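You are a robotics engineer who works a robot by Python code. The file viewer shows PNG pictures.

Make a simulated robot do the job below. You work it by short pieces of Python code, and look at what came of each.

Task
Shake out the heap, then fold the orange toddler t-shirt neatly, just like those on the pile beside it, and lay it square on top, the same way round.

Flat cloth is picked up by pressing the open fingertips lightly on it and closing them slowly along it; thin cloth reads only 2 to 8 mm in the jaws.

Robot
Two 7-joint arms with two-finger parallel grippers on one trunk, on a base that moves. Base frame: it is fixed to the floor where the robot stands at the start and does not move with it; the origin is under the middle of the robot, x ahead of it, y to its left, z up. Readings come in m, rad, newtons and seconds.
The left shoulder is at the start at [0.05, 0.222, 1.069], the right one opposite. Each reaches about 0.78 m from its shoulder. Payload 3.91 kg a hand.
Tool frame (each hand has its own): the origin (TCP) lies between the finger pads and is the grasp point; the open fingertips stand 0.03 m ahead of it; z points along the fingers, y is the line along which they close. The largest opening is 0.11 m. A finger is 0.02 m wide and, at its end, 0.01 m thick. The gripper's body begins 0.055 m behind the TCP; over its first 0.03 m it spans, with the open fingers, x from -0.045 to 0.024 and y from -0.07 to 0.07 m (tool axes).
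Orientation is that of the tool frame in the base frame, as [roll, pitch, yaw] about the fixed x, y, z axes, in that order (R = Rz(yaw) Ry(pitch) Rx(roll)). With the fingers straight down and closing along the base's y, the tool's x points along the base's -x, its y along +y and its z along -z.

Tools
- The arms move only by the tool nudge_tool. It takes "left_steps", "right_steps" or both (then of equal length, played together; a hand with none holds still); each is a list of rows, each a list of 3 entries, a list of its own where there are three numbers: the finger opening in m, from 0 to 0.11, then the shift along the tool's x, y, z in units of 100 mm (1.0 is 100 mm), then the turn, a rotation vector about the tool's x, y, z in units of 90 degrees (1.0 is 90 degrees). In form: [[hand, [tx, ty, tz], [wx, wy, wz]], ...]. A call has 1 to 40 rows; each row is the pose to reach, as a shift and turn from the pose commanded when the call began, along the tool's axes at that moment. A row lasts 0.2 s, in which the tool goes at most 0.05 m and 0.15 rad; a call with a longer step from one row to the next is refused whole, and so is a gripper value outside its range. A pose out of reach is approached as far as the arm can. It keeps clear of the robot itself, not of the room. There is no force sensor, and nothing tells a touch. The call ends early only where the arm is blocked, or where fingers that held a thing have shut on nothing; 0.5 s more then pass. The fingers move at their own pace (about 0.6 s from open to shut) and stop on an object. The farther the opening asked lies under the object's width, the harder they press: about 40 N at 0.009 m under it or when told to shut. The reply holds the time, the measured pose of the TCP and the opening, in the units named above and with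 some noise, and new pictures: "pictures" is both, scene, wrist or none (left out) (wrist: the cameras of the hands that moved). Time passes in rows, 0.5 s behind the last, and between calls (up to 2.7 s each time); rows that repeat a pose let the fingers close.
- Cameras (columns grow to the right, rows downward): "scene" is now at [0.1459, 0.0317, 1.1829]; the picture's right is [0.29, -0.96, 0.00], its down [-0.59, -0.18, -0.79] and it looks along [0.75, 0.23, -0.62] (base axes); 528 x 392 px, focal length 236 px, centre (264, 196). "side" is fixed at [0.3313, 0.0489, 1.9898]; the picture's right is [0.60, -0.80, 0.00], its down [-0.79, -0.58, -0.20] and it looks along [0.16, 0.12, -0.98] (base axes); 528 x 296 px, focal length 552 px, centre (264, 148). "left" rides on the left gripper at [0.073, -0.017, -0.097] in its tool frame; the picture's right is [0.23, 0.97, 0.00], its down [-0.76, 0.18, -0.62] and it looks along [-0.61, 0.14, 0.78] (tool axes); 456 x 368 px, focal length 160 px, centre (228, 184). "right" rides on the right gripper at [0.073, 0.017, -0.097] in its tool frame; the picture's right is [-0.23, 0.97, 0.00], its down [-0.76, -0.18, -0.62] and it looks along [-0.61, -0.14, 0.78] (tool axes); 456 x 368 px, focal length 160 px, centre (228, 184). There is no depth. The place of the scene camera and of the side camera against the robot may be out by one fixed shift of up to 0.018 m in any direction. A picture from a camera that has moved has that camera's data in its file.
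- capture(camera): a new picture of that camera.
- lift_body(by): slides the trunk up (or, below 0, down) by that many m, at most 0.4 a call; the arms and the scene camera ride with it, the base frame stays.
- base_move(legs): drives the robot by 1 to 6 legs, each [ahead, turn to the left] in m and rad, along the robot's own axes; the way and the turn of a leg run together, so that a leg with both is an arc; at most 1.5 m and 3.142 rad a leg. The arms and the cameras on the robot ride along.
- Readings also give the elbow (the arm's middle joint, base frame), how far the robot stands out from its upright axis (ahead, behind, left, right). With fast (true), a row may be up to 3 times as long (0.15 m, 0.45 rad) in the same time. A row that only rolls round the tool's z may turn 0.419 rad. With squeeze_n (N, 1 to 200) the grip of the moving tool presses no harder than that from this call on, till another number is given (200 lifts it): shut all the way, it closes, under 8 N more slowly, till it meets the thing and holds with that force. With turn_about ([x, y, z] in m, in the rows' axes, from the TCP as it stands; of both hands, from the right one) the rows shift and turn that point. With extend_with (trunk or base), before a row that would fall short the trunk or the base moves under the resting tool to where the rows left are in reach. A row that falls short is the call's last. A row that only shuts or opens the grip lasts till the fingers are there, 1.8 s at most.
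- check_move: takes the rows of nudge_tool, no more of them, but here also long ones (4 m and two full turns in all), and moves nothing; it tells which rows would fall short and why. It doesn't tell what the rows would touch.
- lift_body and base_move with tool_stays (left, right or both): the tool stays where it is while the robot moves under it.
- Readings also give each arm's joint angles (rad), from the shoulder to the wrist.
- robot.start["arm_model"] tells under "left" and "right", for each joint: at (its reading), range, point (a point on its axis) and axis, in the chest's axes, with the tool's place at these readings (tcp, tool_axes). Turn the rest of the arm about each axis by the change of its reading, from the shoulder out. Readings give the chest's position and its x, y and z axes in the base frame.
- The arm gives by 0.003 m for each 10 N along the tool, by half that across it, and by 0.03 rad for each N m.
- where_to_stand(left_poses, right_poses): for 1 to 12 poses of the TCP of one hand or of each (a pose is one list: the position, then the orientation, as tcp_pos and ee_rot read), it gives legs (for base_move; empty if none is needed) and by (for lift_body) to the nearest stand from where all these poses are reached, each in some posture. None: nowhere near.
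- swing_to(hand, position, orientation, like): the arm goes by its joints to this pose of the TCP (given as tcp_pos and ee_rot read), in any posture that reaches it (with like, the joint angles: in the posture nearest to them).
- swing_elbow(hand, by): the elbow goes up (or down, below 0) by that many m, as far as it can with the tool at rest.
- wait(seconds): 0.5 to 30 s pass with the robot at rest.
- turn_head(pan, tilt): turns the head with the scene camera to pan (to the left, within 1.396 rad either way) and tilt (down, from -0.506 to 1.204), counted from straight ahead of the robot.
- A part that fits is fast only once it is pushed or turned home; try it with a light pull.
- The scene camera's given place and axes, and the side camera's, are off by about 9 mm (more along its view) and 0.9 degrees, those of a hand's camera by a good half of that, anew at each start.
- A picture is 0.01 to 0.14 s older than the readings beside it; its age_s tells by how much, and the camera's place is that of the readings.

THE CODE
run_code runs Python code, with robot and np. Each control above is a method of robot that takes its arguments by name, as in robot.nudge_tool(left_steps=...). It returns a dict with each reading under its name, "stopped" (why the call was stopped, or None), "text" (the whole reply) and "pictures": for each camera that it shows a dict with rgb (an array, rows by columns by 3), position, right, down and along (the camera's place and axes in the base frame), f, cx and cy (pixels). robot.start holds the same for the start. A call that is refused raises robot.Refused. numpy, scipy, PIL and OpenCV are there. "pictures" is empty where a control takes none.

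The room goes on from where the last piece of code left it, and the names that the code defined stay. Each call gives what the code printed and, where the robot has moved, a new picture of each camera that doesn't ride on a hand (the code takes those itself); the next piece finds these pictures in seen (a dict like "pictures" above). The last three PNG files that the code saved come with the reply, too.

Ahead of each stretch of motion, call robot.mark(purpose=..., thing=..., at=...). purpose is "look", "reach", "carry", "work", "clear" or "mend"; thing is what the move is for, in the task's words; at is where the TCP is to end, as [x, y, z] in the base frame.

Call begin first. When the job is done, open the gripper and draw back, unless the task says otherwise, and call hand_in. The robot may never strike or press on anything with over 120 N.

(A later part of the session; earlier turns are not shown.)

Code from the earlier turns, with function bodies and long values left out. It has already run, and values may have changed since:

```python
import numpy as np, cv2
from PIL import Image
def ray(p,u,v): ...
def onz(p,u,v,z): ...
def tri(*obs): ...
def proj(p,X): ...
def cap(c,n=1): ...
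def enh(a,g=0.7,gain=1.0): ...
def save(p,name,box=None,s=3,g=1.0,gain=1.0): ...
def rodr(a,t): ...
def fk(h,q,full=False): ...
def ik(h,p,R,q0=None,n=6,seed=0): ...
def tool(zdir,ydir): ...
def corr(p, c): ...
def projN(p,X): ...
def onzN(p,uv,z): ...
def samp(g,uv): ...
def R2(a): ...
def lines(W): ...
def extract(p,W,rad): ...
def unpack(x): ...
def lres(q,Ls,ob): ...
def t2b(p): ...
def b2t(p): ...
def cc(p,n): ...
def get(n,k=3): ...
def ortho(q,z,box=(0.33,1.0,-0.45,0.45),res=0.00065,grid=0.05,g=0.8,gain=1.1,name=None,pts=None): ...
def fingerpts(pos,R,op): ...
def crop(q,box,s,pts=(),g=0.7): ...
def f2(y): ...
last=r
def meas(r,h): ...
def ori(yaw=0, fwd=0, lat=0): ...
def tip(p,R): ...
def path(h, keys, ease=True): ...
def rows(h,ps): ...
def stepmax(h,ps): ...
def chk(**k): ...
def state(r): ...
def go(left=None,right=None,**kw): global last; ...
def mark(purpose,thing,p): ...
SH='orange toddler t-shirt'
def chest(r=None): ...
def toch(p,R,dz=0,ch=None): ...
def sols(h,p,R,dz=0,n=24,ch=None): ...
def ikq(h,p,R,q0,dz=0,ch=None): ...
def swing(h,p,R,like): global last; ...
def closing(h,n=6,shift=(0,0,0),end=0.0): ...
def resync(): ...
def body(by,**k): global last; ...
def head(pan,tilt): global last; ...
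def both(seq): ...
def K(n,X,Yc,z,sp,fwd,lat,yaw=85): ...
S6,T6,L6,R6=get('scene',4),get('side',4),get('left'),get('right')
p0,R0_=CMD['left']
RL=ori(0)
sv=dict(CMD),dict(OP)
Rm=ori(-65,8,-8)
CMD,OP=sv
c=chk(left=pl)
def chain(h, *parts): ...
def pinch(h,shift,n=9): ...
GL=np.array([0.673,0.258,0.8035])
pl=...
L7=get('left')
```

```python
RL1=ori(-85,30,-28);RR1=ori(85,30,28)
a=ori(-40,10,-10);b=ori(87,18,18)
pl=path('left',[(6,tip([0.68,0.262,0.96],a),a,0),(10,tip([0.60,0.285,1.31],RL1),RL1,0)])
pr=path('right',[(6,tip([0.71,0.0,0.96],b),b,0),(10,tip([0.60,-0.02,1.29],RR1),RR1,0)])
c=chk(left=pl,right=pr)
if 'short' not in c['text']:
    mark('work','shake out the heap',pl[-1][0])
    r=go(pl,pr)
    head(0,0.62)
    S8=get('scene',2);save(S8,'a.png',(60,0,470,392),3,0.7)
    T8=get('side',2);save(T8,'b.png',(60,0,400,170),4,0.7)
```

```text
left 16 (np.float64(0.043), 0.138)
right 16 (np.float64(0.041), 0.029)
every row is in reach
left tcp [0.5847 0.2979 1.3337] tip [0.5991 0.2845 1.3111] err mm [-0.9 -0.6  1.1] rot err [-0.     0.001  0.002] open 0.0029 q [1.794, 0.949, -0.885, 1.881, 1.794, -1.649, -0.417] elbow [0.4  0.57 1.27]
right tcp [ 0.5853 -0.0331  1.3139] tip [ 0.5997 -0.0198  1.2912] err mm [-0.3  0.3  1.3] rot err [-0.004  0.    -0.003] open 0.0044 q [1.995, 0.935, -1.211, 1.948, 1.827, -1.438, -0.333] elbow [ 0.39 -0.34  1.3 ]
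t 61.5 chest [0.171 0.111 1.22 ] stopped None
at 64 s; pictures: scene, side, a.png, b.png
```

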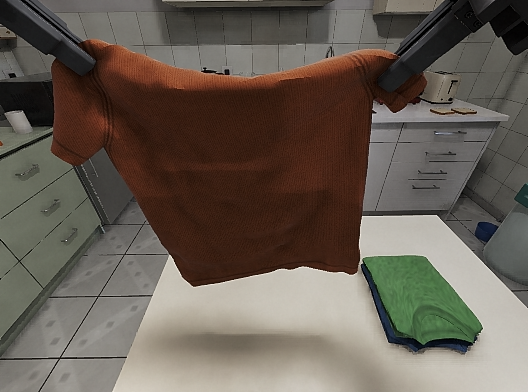

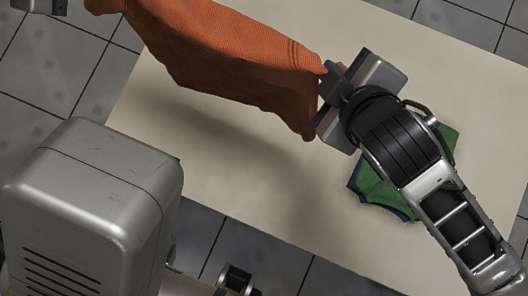

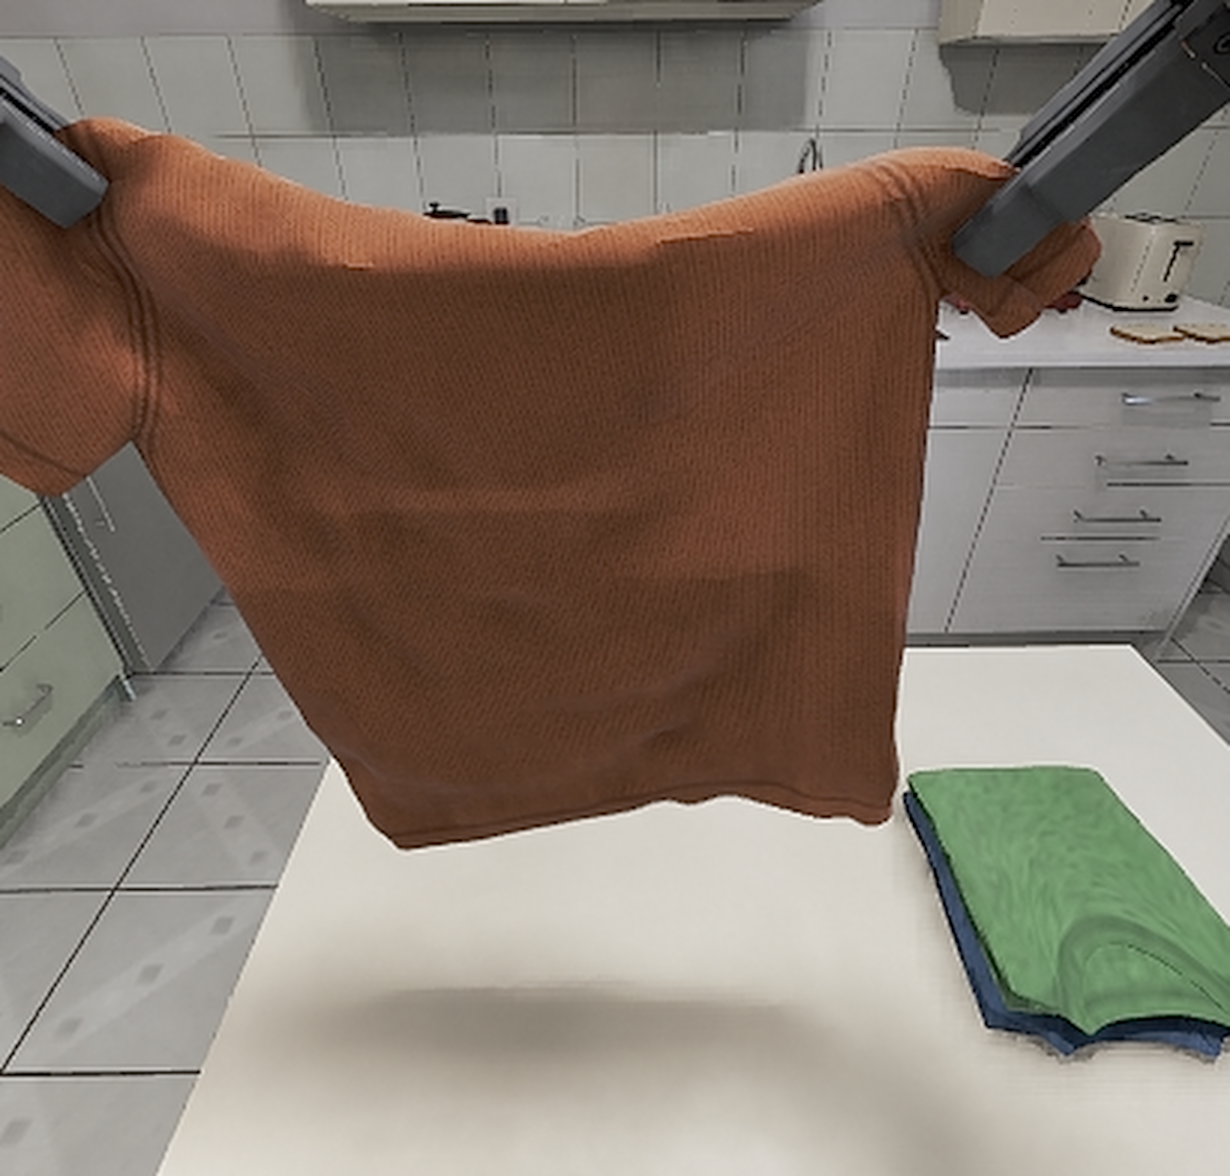

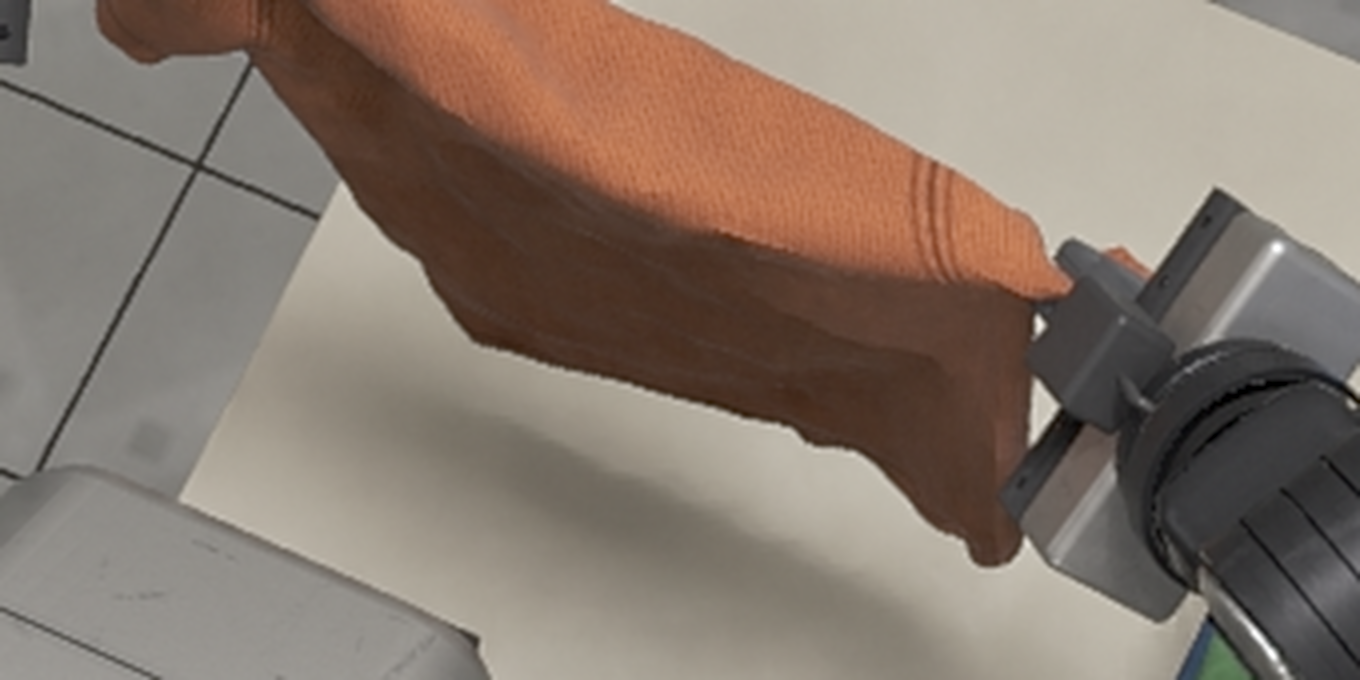

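```python
def onx(p,u,v,X):
    o,d=ray(p,u,v);return (o+d*(X-o[0])/d[0]).round(3)
print('hem L',tri((S8,60+400/3,848/3),(T8,60+478/4,342/4)))
print('hem R',tri((S8,60+888/3,823/3),(T8,60+995/4,565/4)))
print('armpit L',tri((S8,60+135/3,440/3),(T8,60+252/4,52/4)))
print('cuff low L',tri((S8,60+52/3,493/3),(T8,60+150/4,62/4)))
print('armpit R',onx(S8,60+938/3,298/3,0.585),'top mid',onx(S8,60+550/3,232/3,0.61))
L8,R8=get('left'),get('right')
save(L8,'a.png',(0,0,456,230),3,0.7);save(R8,'b.png',(0,0,456,230),3,0.7)
```

```text
hem L (array([0.5688, 0.23  , 0.9908]), [0.0012, 0.0012])
hem R (array([ 0.5607, -0.0365,  1.0192]), [0.0012, 0.0012])
armpit L (array([0.5778, 0.2902, 1.2333]), [0.0021, 0.0021])
cuff low L (array([0.566 , 0.3267, 1.2168]), [0.0017, 0.0017])
armpit R [ 0.585 -0.008  1.28 ] top mid [0.61  0.131 1.3  ]
at 64 s; pictures: a.png, b.png
```

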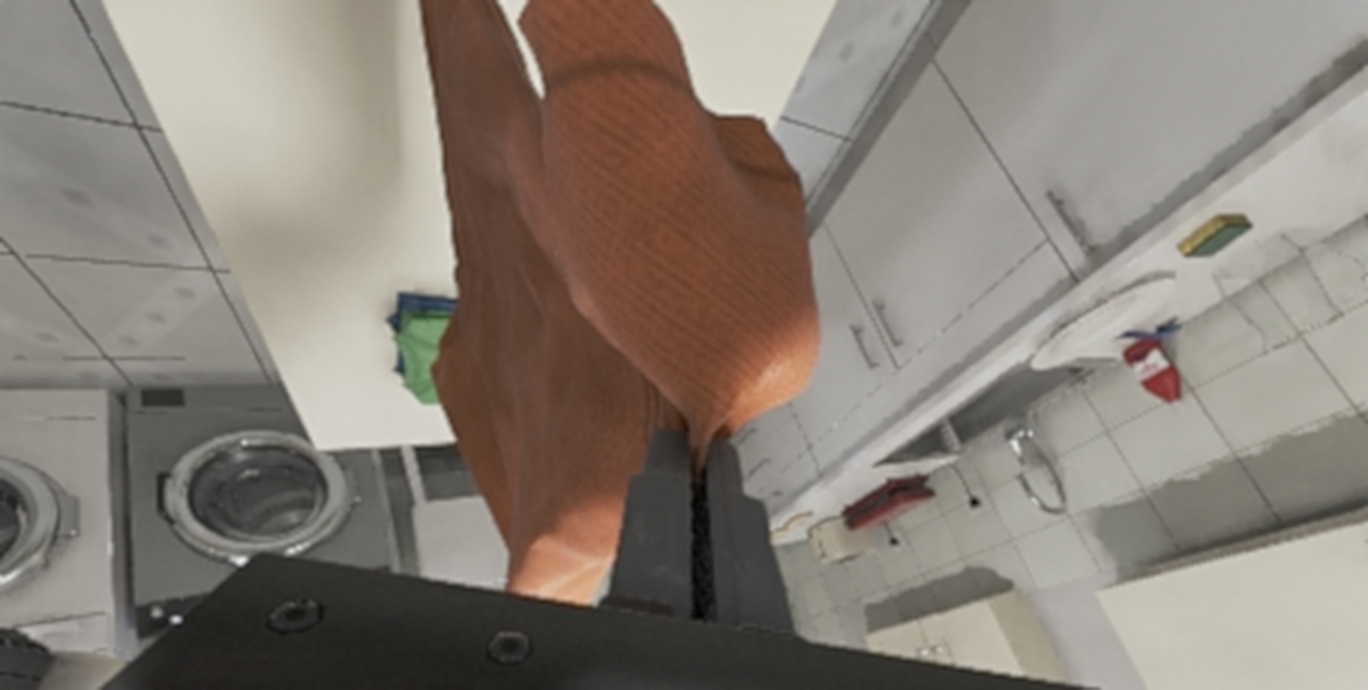

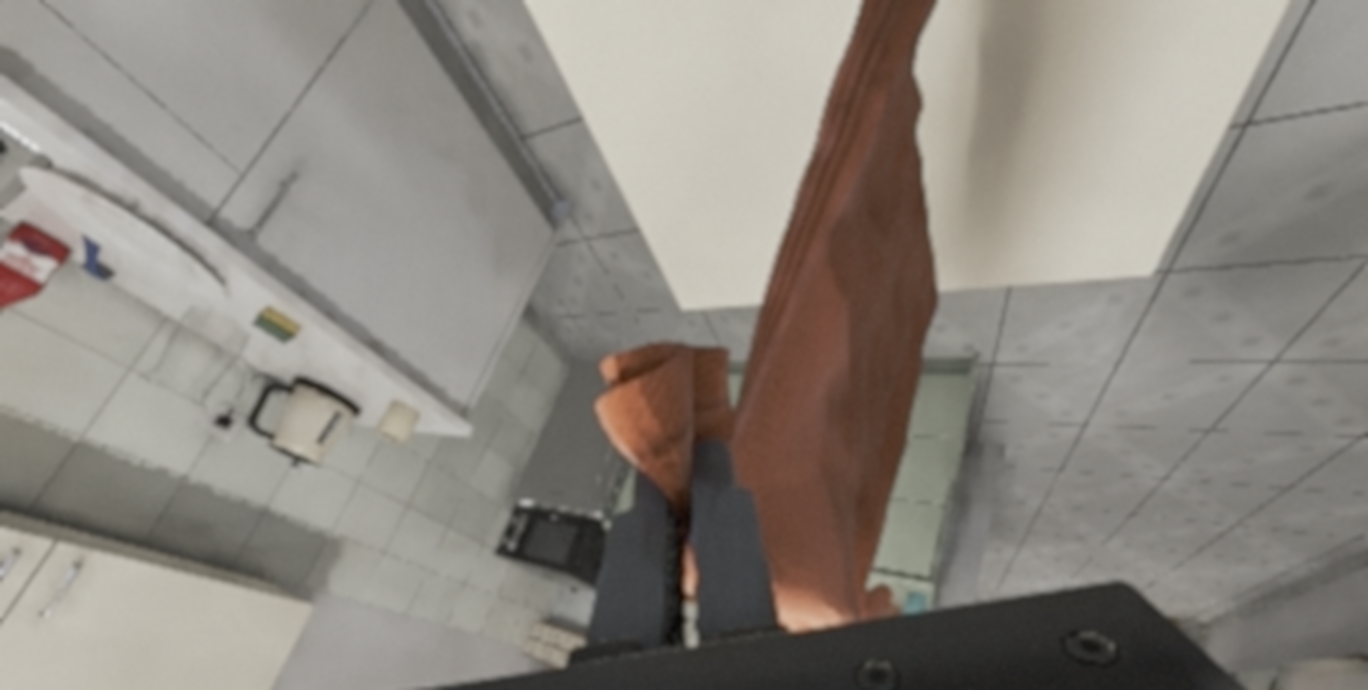

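```python
def KK(n,X,z,ang,fwd,lat,yl=0.262,yr=-0.048,off=0.066,yaw=88):
    a,b=ori(-yaw,fwd,-lat),ori(yaw,fwd,lat);t=np.radians(ang)
    return (n,tip([X,yl,z],a),a,0.0),(n,tip([X-off*np.sin(t),yr,z-off*np.cos(t)],b),b,0.0)
def tryp(ks):
    pl=path('left',[k[0] for k in ks]);pr=path('right',[k[1] for k in ks]);c=chk(left=pl,right=pr);return pl,pr,c
for X0,f0,l0 in((0.38,-10,35),(0.39,-15,25),(0.40,0,40)):
    print(X0,f0,l0)
    ks=[KK(7,0.45,1.22,0,10,32),KK(5,X0,1.10,0,f0,l0),KK(4,X0,1.01,0,f0,l0),KK(6,0.50,0.93,60,f0+5,l0),KK(8,0.69,0.905,80,15,25)]
    pl,pr,c=tryp(ks)
```

```text
0.38 -10 35
left 30 (np.float64(0.03), 0.07)
right 30 (np.float64(0.032), 0.07)
left hand would fall short: row 11, 12, 13, 14, 15, 16, 17, 18 (row 11: joint 4 at its end (1 is at the shoulder); short by 0.02 m and 0.035 rad; another posture of the arm reaches the last pose; with extend_with the robot looks for a place from which the rows are in reach)
right hand would fall short: row 9, 10, 11, 12, 13, 14, 15, 16, 17, 18, 19 (row 9: joint 4 at its end (1 is at the shoulder); short by 0.027 m and 0.052 rad; another posture of the arm reaches the last pose; with extend_with the robot looks for a place from which the rows are in reach)
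0.39 -15 25
left 30 (np.float64(0.028), 0.09)
right 30 (np.float64(0.033), 0.09)
right hand would fall short: row 10, 11 (row 10: joint 4 at its end (1 is at the shoulder); short by 0.02 m and 0.052 rad; another posture of the arm reaches the last pose; with extend_with the robot looks for a place from which the rows are in reach)
0.4 0 40
left 30 (np.float64(0.028), 0.053)
right 30 (np.float64(0.033), 0.053)
left hand would fall short: row 10, 11, 12, 13, 14, 15, 16, 17, 18, 19, 20 (row 10: joint 4 at its end (1 is at the shoulder); short by 0.008 m and 0.017 rad; another posture of the arm reaches the last pose; with extend_with the robot looks for a place from which the rows are in reach)
right hand would fall short: row 9, 10, 11, 12, 13, 14, 15, 16, 17, 18, 19, 20, 21 (row 9: joint 4 at its end (1 is at the shoulder); short by 0.029 m and 0.035 rad; another posture of the arm reaches the last pose; with extend_with the robot looks for a place from which the rows are in reach)
at 64 s; pictures: scene, side
```

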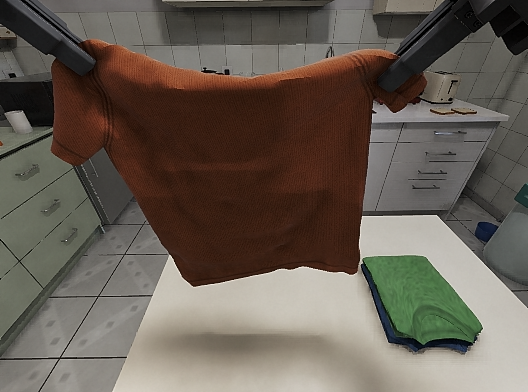

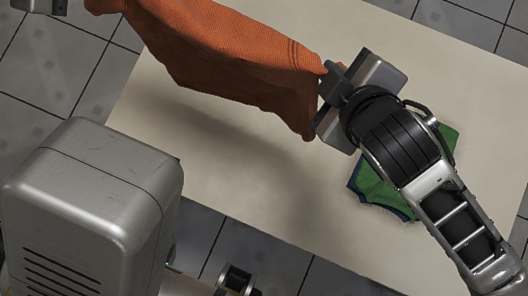

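```python
ks=[KK(7,0.44,1.235,0,-12,26),KK(3,0.385,1.17,0,-27,25),KK(5,0.38,1.035,0,-27,25),KK(6,0.51,0.935,70,-25,25),KK(8,0.70,0.895,90,-10,22)]
pl,pr,c=tryp(ks)
if 'short' not in c['text']:
    mark('carry',SH+' (lay flat, back up)',pl[-1][0])
    r=go(pl,pr)
    head(0,0.98)
    S9,T9=get('scene'),get('side');save(S9,'a.png',(100,90,430,360),4,0.7)
    L9,R9=get('left'),get('right')
    Image.fromarray(np.vstack([crop(L9,(0,0,456,230),3),crop(R9,(0,0,456,230),3)])).save('b.png')
    save(T9,'c.png',(100,0,400,240),4,0.7)
```

```text
left 29 (np.float64(0.033), 0.113)
right 29 (np.float64(0.031), 0.113)
every row is in reach
left tcp [0.7054 0.2724 0.9232] tip [0.7004 0.2611 0.8959] err mm [ 0.4 -0.8  0.8] rot err [-0.004  0.     0.004] open 0.0029 q [1.206, 0.51, -1.297, 1.023, 1.682, -1.461, -1.091] elbow [0.48 0.46 1.13]
right tcp [ 0.6389 -0.0594  0.9242] tip [ 0.6338 -0.0482  0.8968] err mm [-0.2 -0.2  1.8] rot err [ 0.002 -0.002  0.002] open 0.0044 q [1.318, 0.742, -1.587, 1.436, 1.833, -1.264, -0.937] elbow [ 0.44 -0.3   1.16]
t 70.0 chest [0.171 0.111 1.219] stopped None
at 71 s; pictures: scene, side, a.png, b.png, c.png
```

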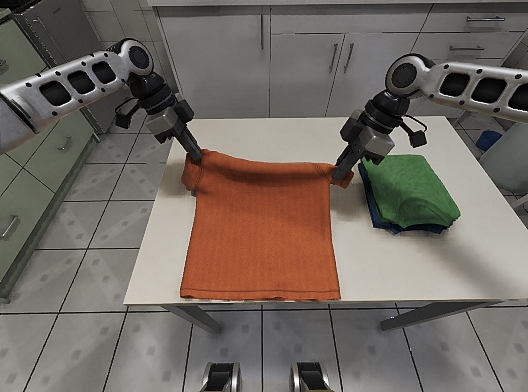

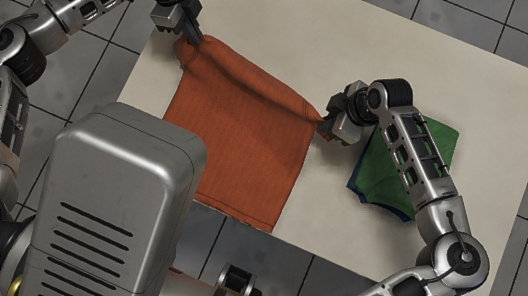

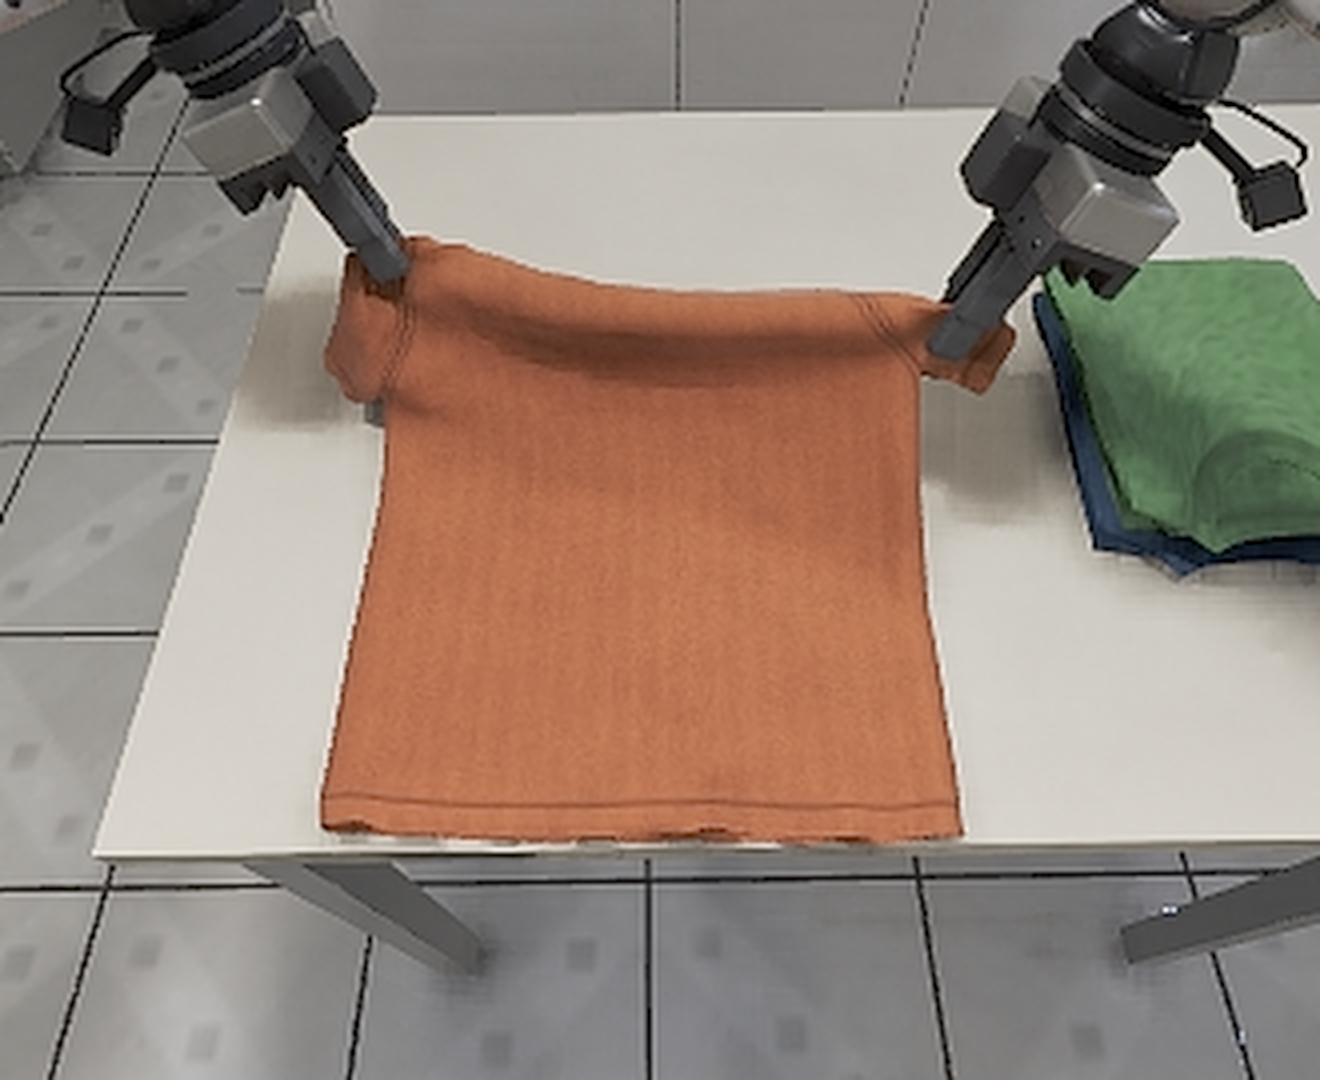

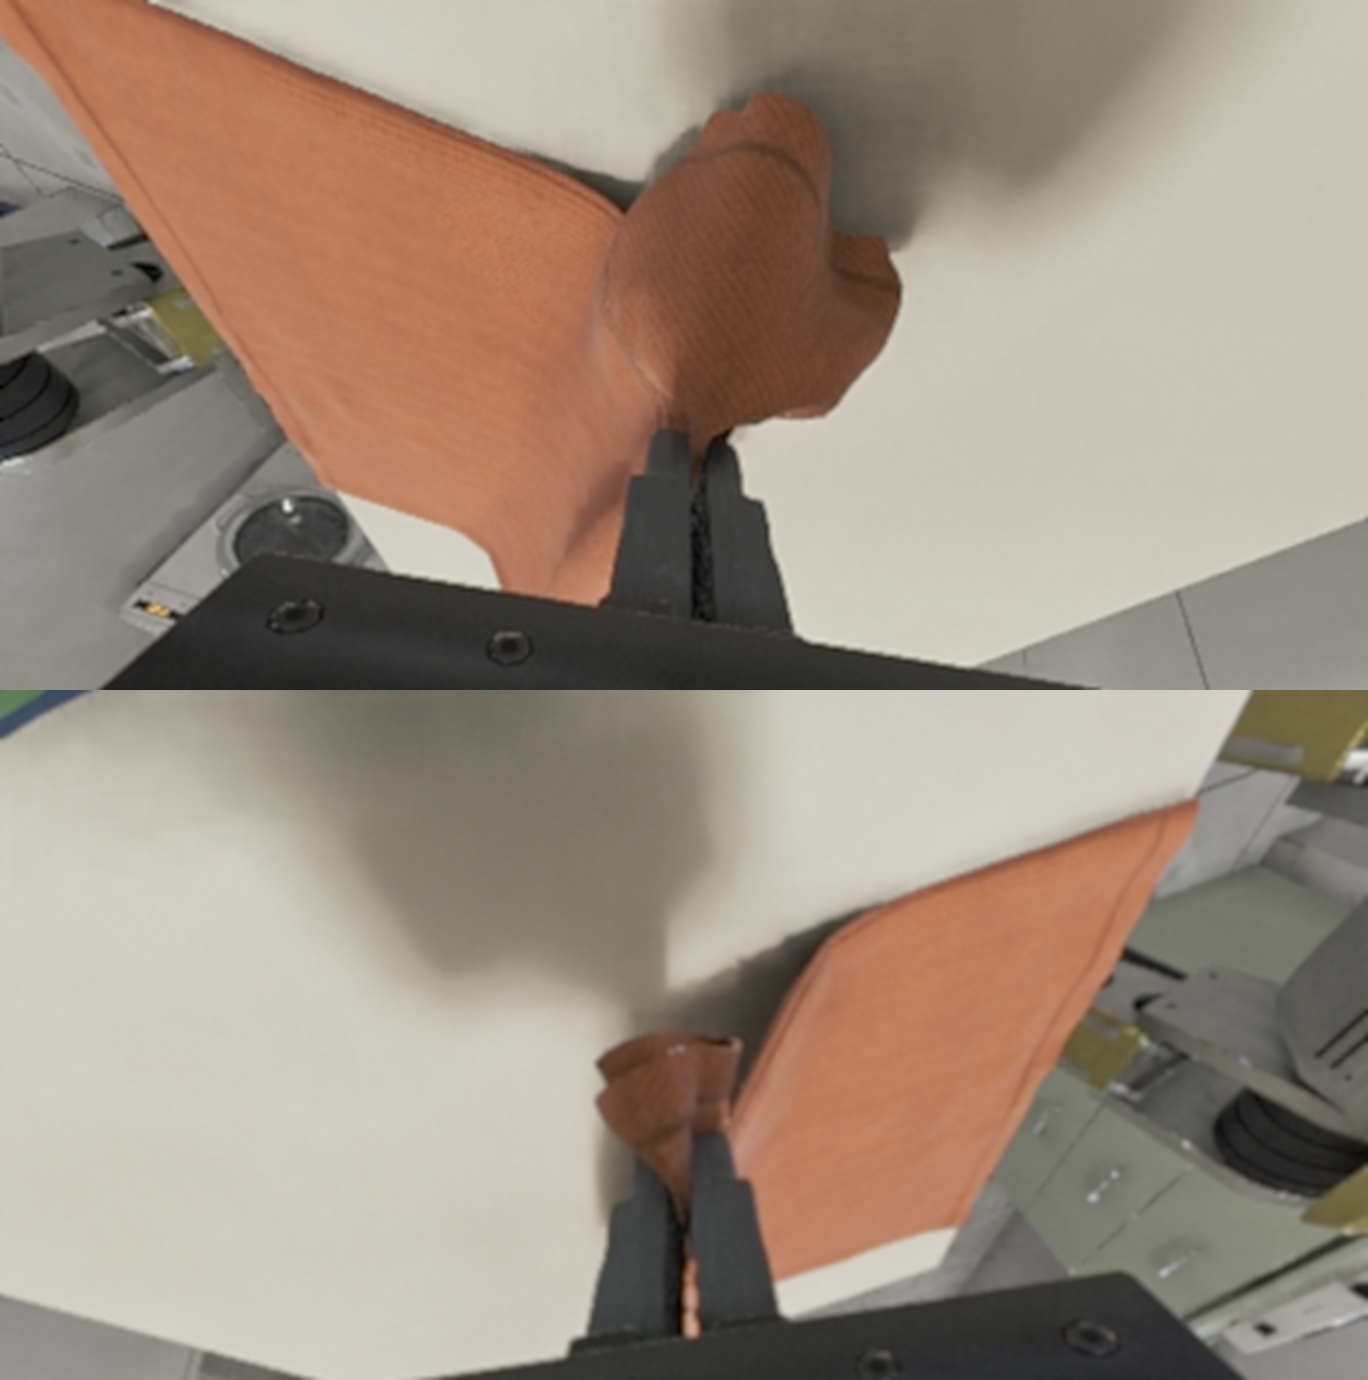

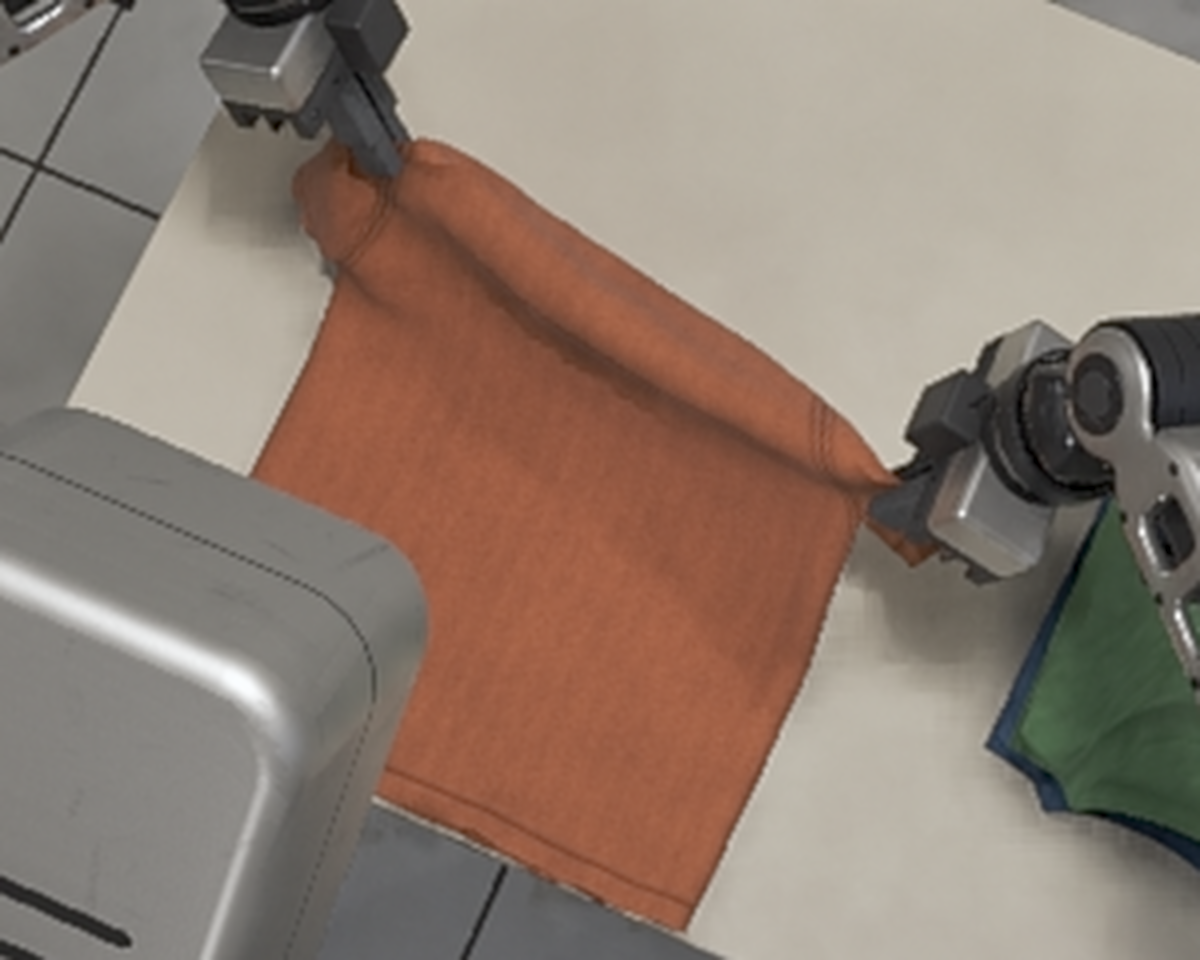

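```python
def K2(n,X,Y,z,fwd,lat,dx=-0.066,dy=-0.31,dz=0,yaw=88):
    a,b=ori(-yaw,fwd,-lat),ori(yaw,fwd,lat)
    return (n,tip([X,Y,z],a),a,0.0),(n,tip([X+dx,Y+dy,z+dz],b),b,0.0)
ks=[K2(3,0.662,0.283,0.897,-18,22),K2(3,0.625,0.268,0.857,-26,20),K2(4,0.595,0.247,0.82,-30,16)]
pl,pr,c=tryp(ks)
if 'short' not in c['text']:
    mark('work',SH+' (unroll collar and sleeve)',pl[-1][0])
    r=go(pl,pr)
    S9,T9=get('scene'),get('side');save(S9,'a.png',(100,90,430,360),4,0.7)
    L9,R9=get('left'),get('right')
    Image.fromarray(np.vstack([crop(L9,(0,0,456,230),3),crop(R9,(0,0,456,230),3)])).save('b.png')
    save(T9,'c.png',(100,0,400,240),4,0.7)
```

```text
left 10 (np.float64(0.022), 0.059)
right 10 (np.float64(0.022), 0.059)
every row is in reach
left tcp [0.6103 0.2533 0.846 ] tip [0.5957 0.2452 0.8211] err mm [ 0.5 -1.6  1.1] rot err [-0.004 -0.005  0.006] open 0.0027 q [1.063, 0.45, -1.395, 1.035, 1.721, -1.588, -1.002] elbow [0.47 0.44 1.09]
right tcp [ 0.5436 -0.0715  0.8462] tip [ 0.5289 -0.0636  0.8213] err mm [-0.2 -0.6  1.3] rot err [-0.003 -0.002 -0.005] open 0.0044 q [1.175, 0.714, -1.7, 1.424, 1.885, -1.379, -0.925] elbow [ 0.44 -0.29  1.13]
t 73.7 chest [0.171 0.111 1.22 ] stopped None
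at 74 s; pictures: scene, side, a.png, b.png, c.png
```

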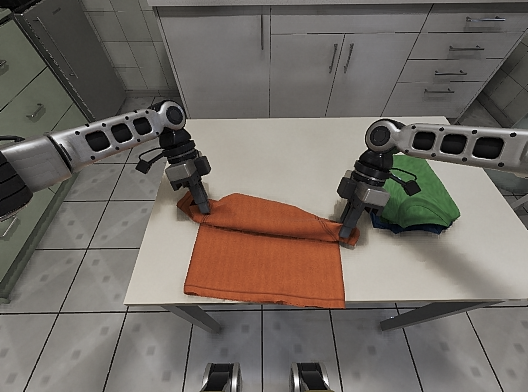

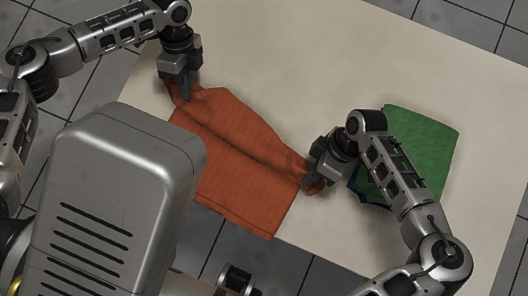

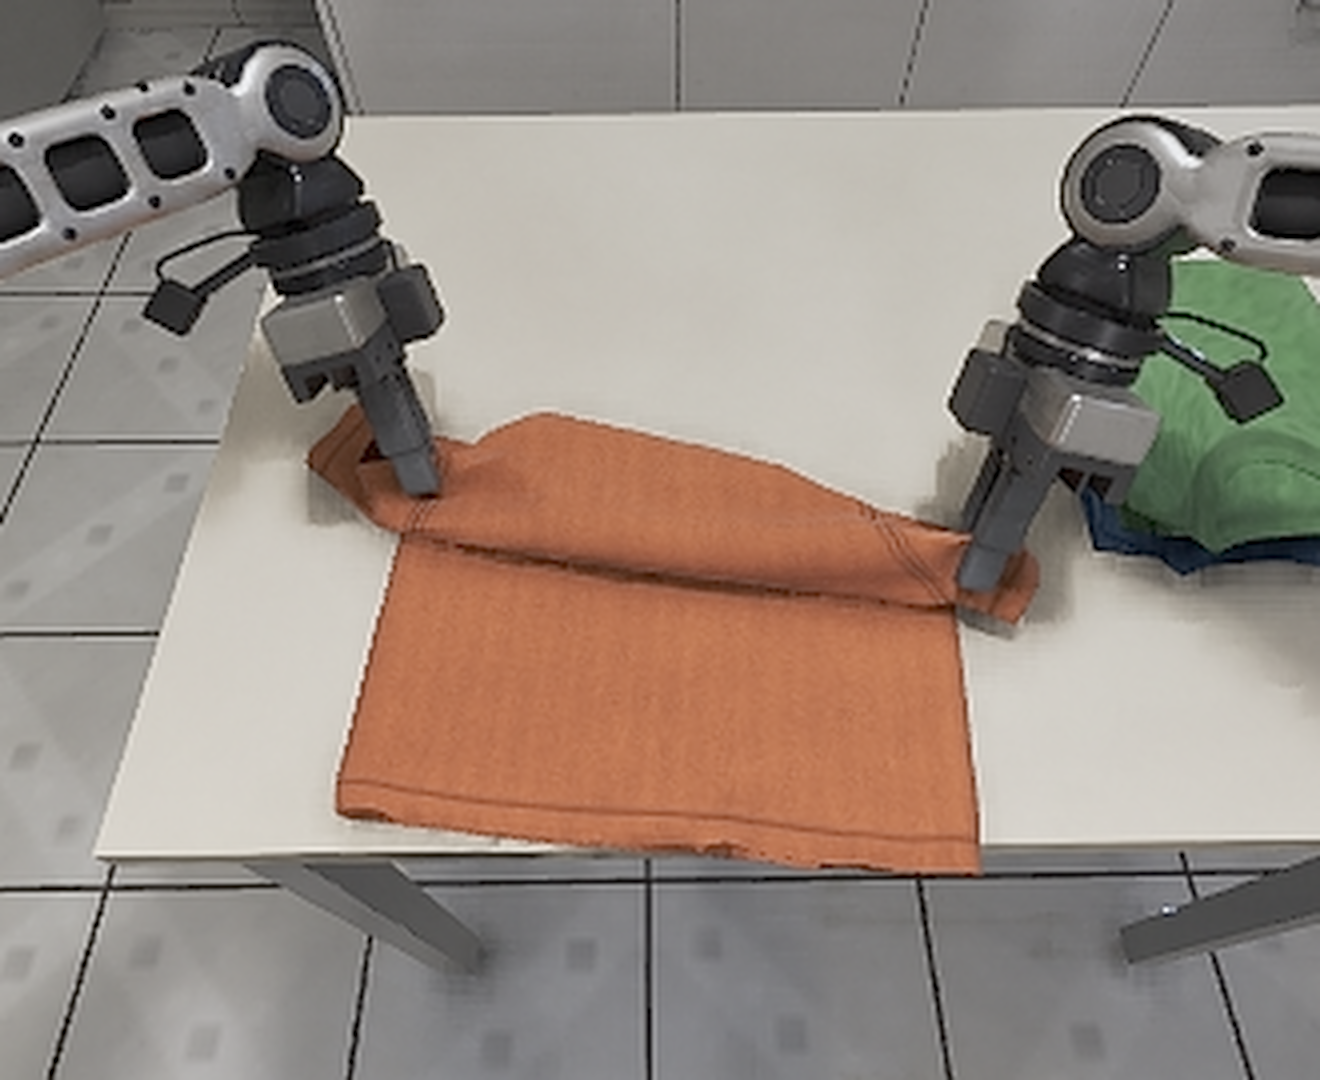

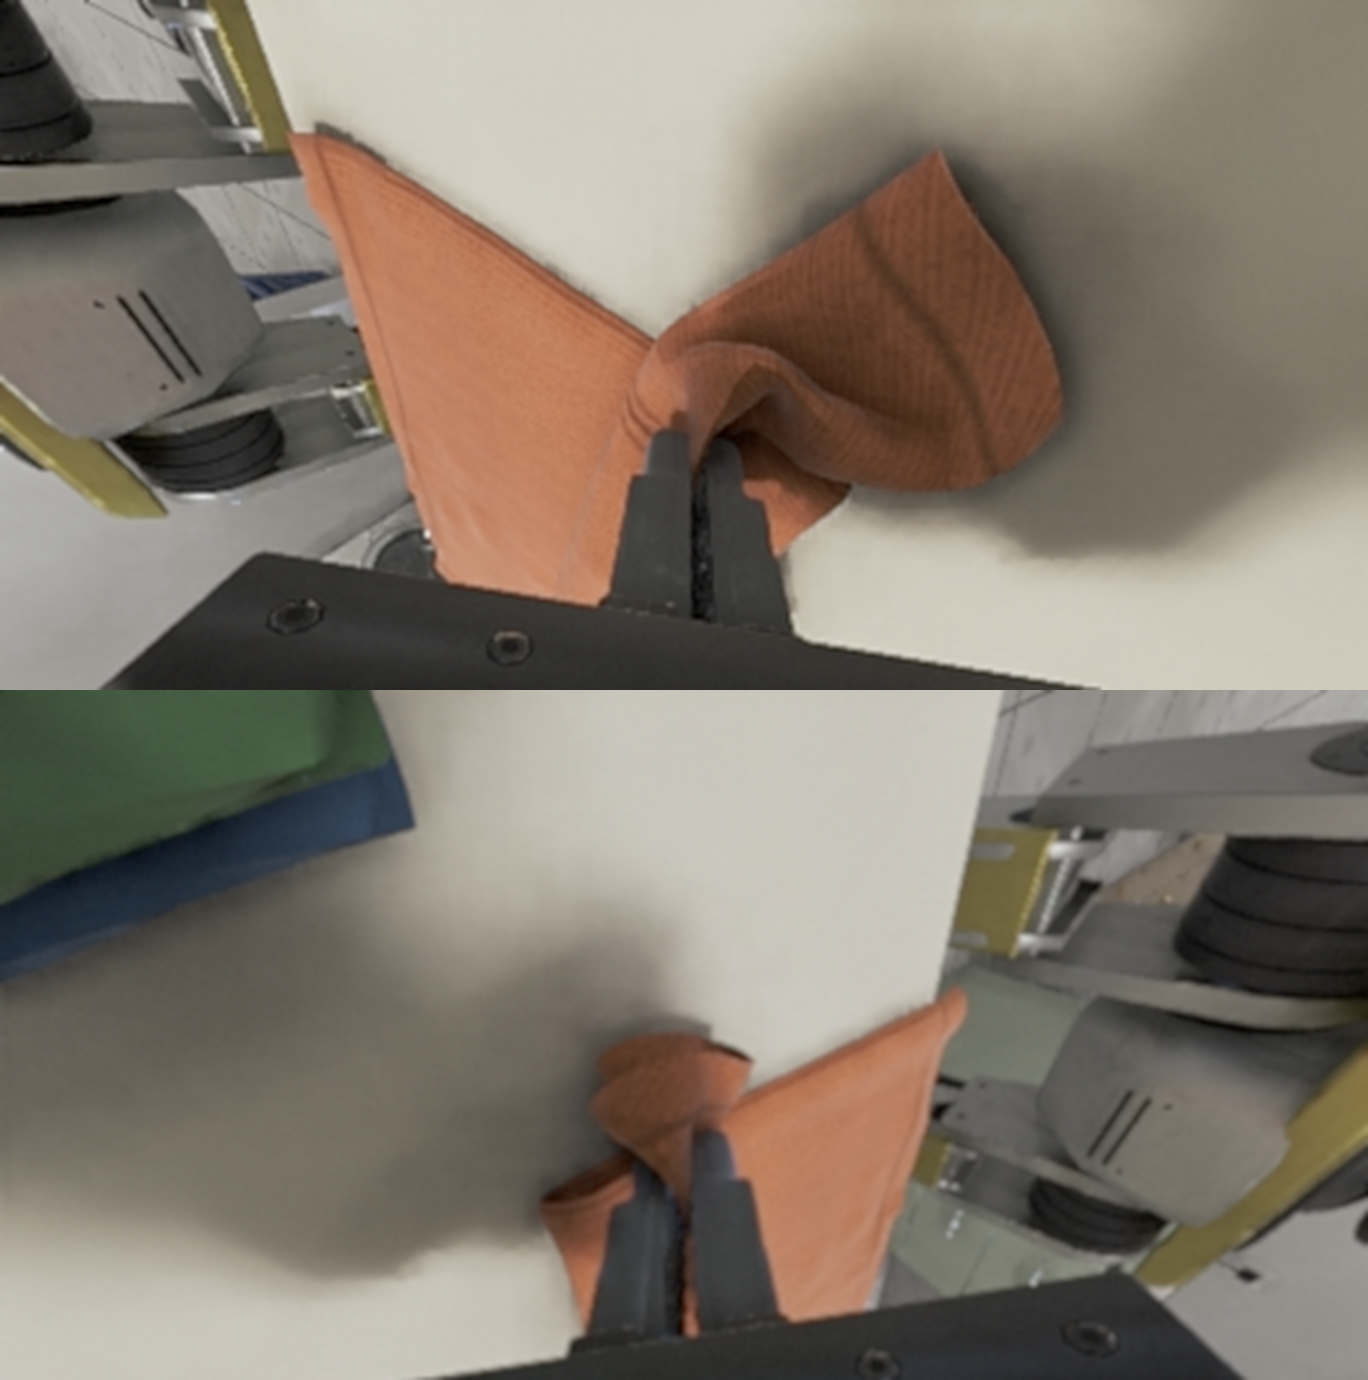

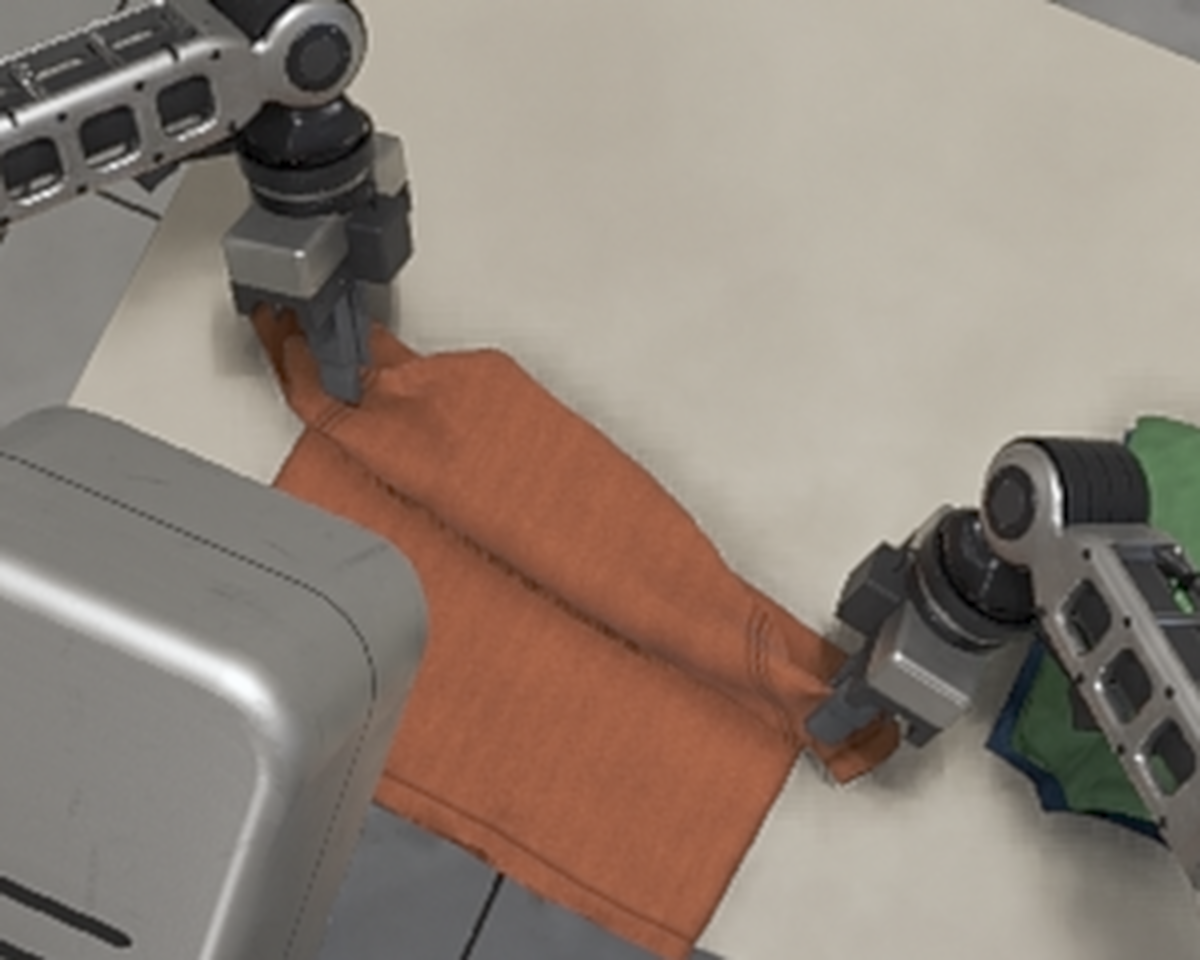

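```python
T9=get('side',6);S9=get('scene',6)
ortho(T9,0.82,box=(0.48,0.74,-0.12,0.36),res=0.00035,name='a.png')
ortho(S9,0.82,box=(0.48,0.74,-0.12,0.36),res=0.00035,name='b.png')
print(tri((S9,100+540/4,90+412/4),(T9,100+497/4,349/4)))
print(tri((S9,100+782/4,90+465/4),(T9,100+695/4,520/4)))
print(tri((S9,100+868/4,90+507/4),(T9,100+760/4,603/4)))
```

```text
(array([0.645 , 0.1818, 0.8212]), [0.0004, 0.0004])
(array([0.5945, 0.0387, 0.8378]), [0.0038, 0.0038])
(array([ 0.568 , -0.0099,  0.833 ]), [0.0029, 0.0029])
at 74 s; pictures: a.png, b.png
```

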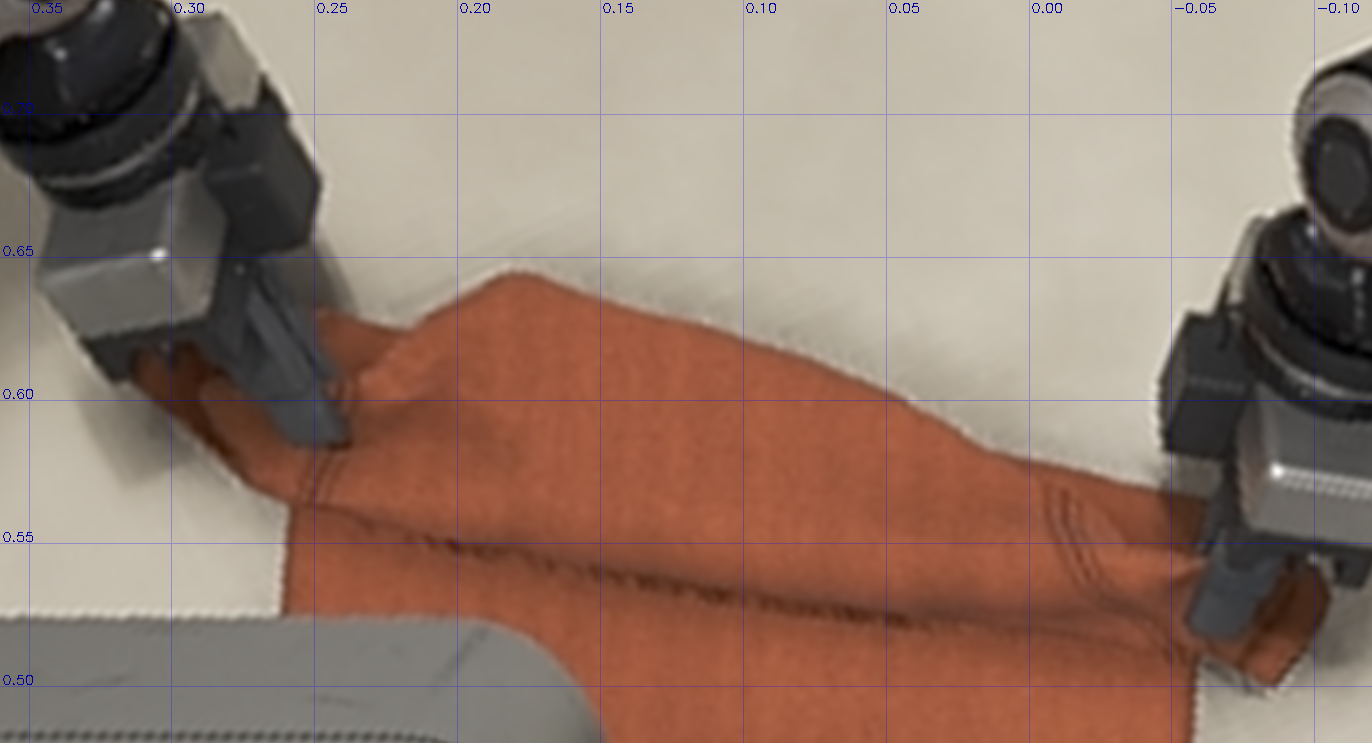

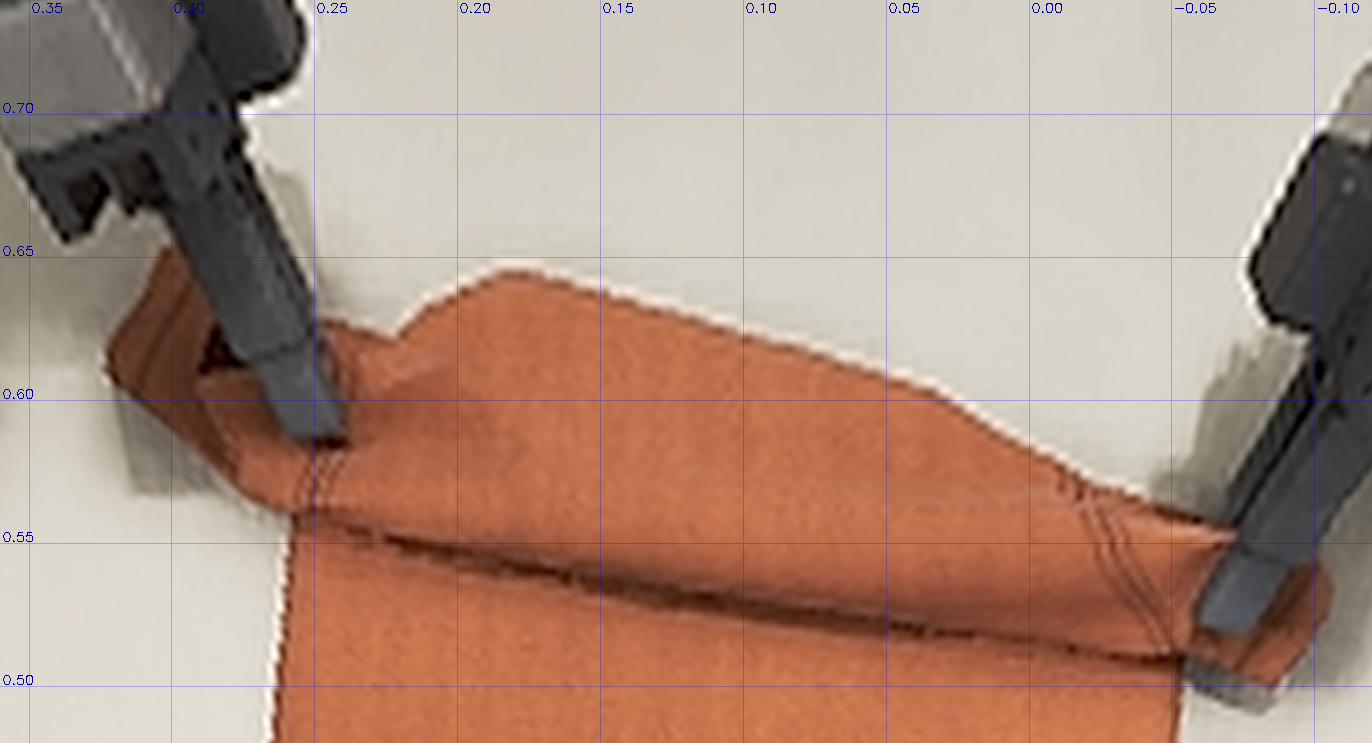

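```python
ks=[K2(4,0.66,0.256,0.828,-20,14,dx=-0.058,dy=-0.307),K2(5,0.732,0.262,0.818,-4,10,dx=-0.06,dy=-0.307)]
pl=path('left',[k[0] for k in ks])
b1,b2=ori(88,-28,14),ori(88,-15,8)
pr=path('right',[(4,tip([0.602,-0.051,0.828],b1),b1,0),(5,tip([0.672,-0.045,0.816],b2),b2,0)])
c=chk(left=pl,right=pr)
if 'short' not in c['text']:
    mark('work',SH+' (pull the body flat)',pl[-1][0])
    r=go(pl,pr)
    S9,T9=get('scene'),get('side')
    ortho(T9,0.812,box=(0.36,0.84,-0.16,0.40),res=0.00045,name='a.png')
    ortho(S9,0.812,box=(0.36,0.84,-0.16,0.40),res=0.00045,name='b.png')
    L9,R9=get('left'),get('right')
    Image.fromarray(np.vstack([crop(L9,(0,0,456,230),3),crop(R9,(0,0,456,230),3)])).save('c.png')
```

```text
left 9 (np.float64(0.018), 0.066)
right 9 (np.float64(0.022), 0.057)
every row is in reach
left tcp [0.7346 0.266  0.8488] tip [0.7327 0.2607 0.8193] err mm [ 0.5 -1.2  1.3] rot err [-0.001 -0.005  0.003] open 0.0027 q [1.189, 0.319, -1.443, 0.771, 1.504, -1.299, -1.119] elbow [0.49 0.41 1.11]
right tcp [ 0.6791 -0.0502  0.8463] tip [ 0.6714 -0.0462  0.8176] err mm [-0.6 -1.1  1.6] rot err [-0.003  0.001 -0.001] open 0.0044 q [1.271, 0.374, -1.707, 0.906, 1.758, -1.367, -1.045] elbow [ 0.49 -0.2   1.13]
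t 76.6 chest [0.171 0.111 1.219] stopped None
at 77 s; pictures: scene, side, a.png, b.png, c.png
```

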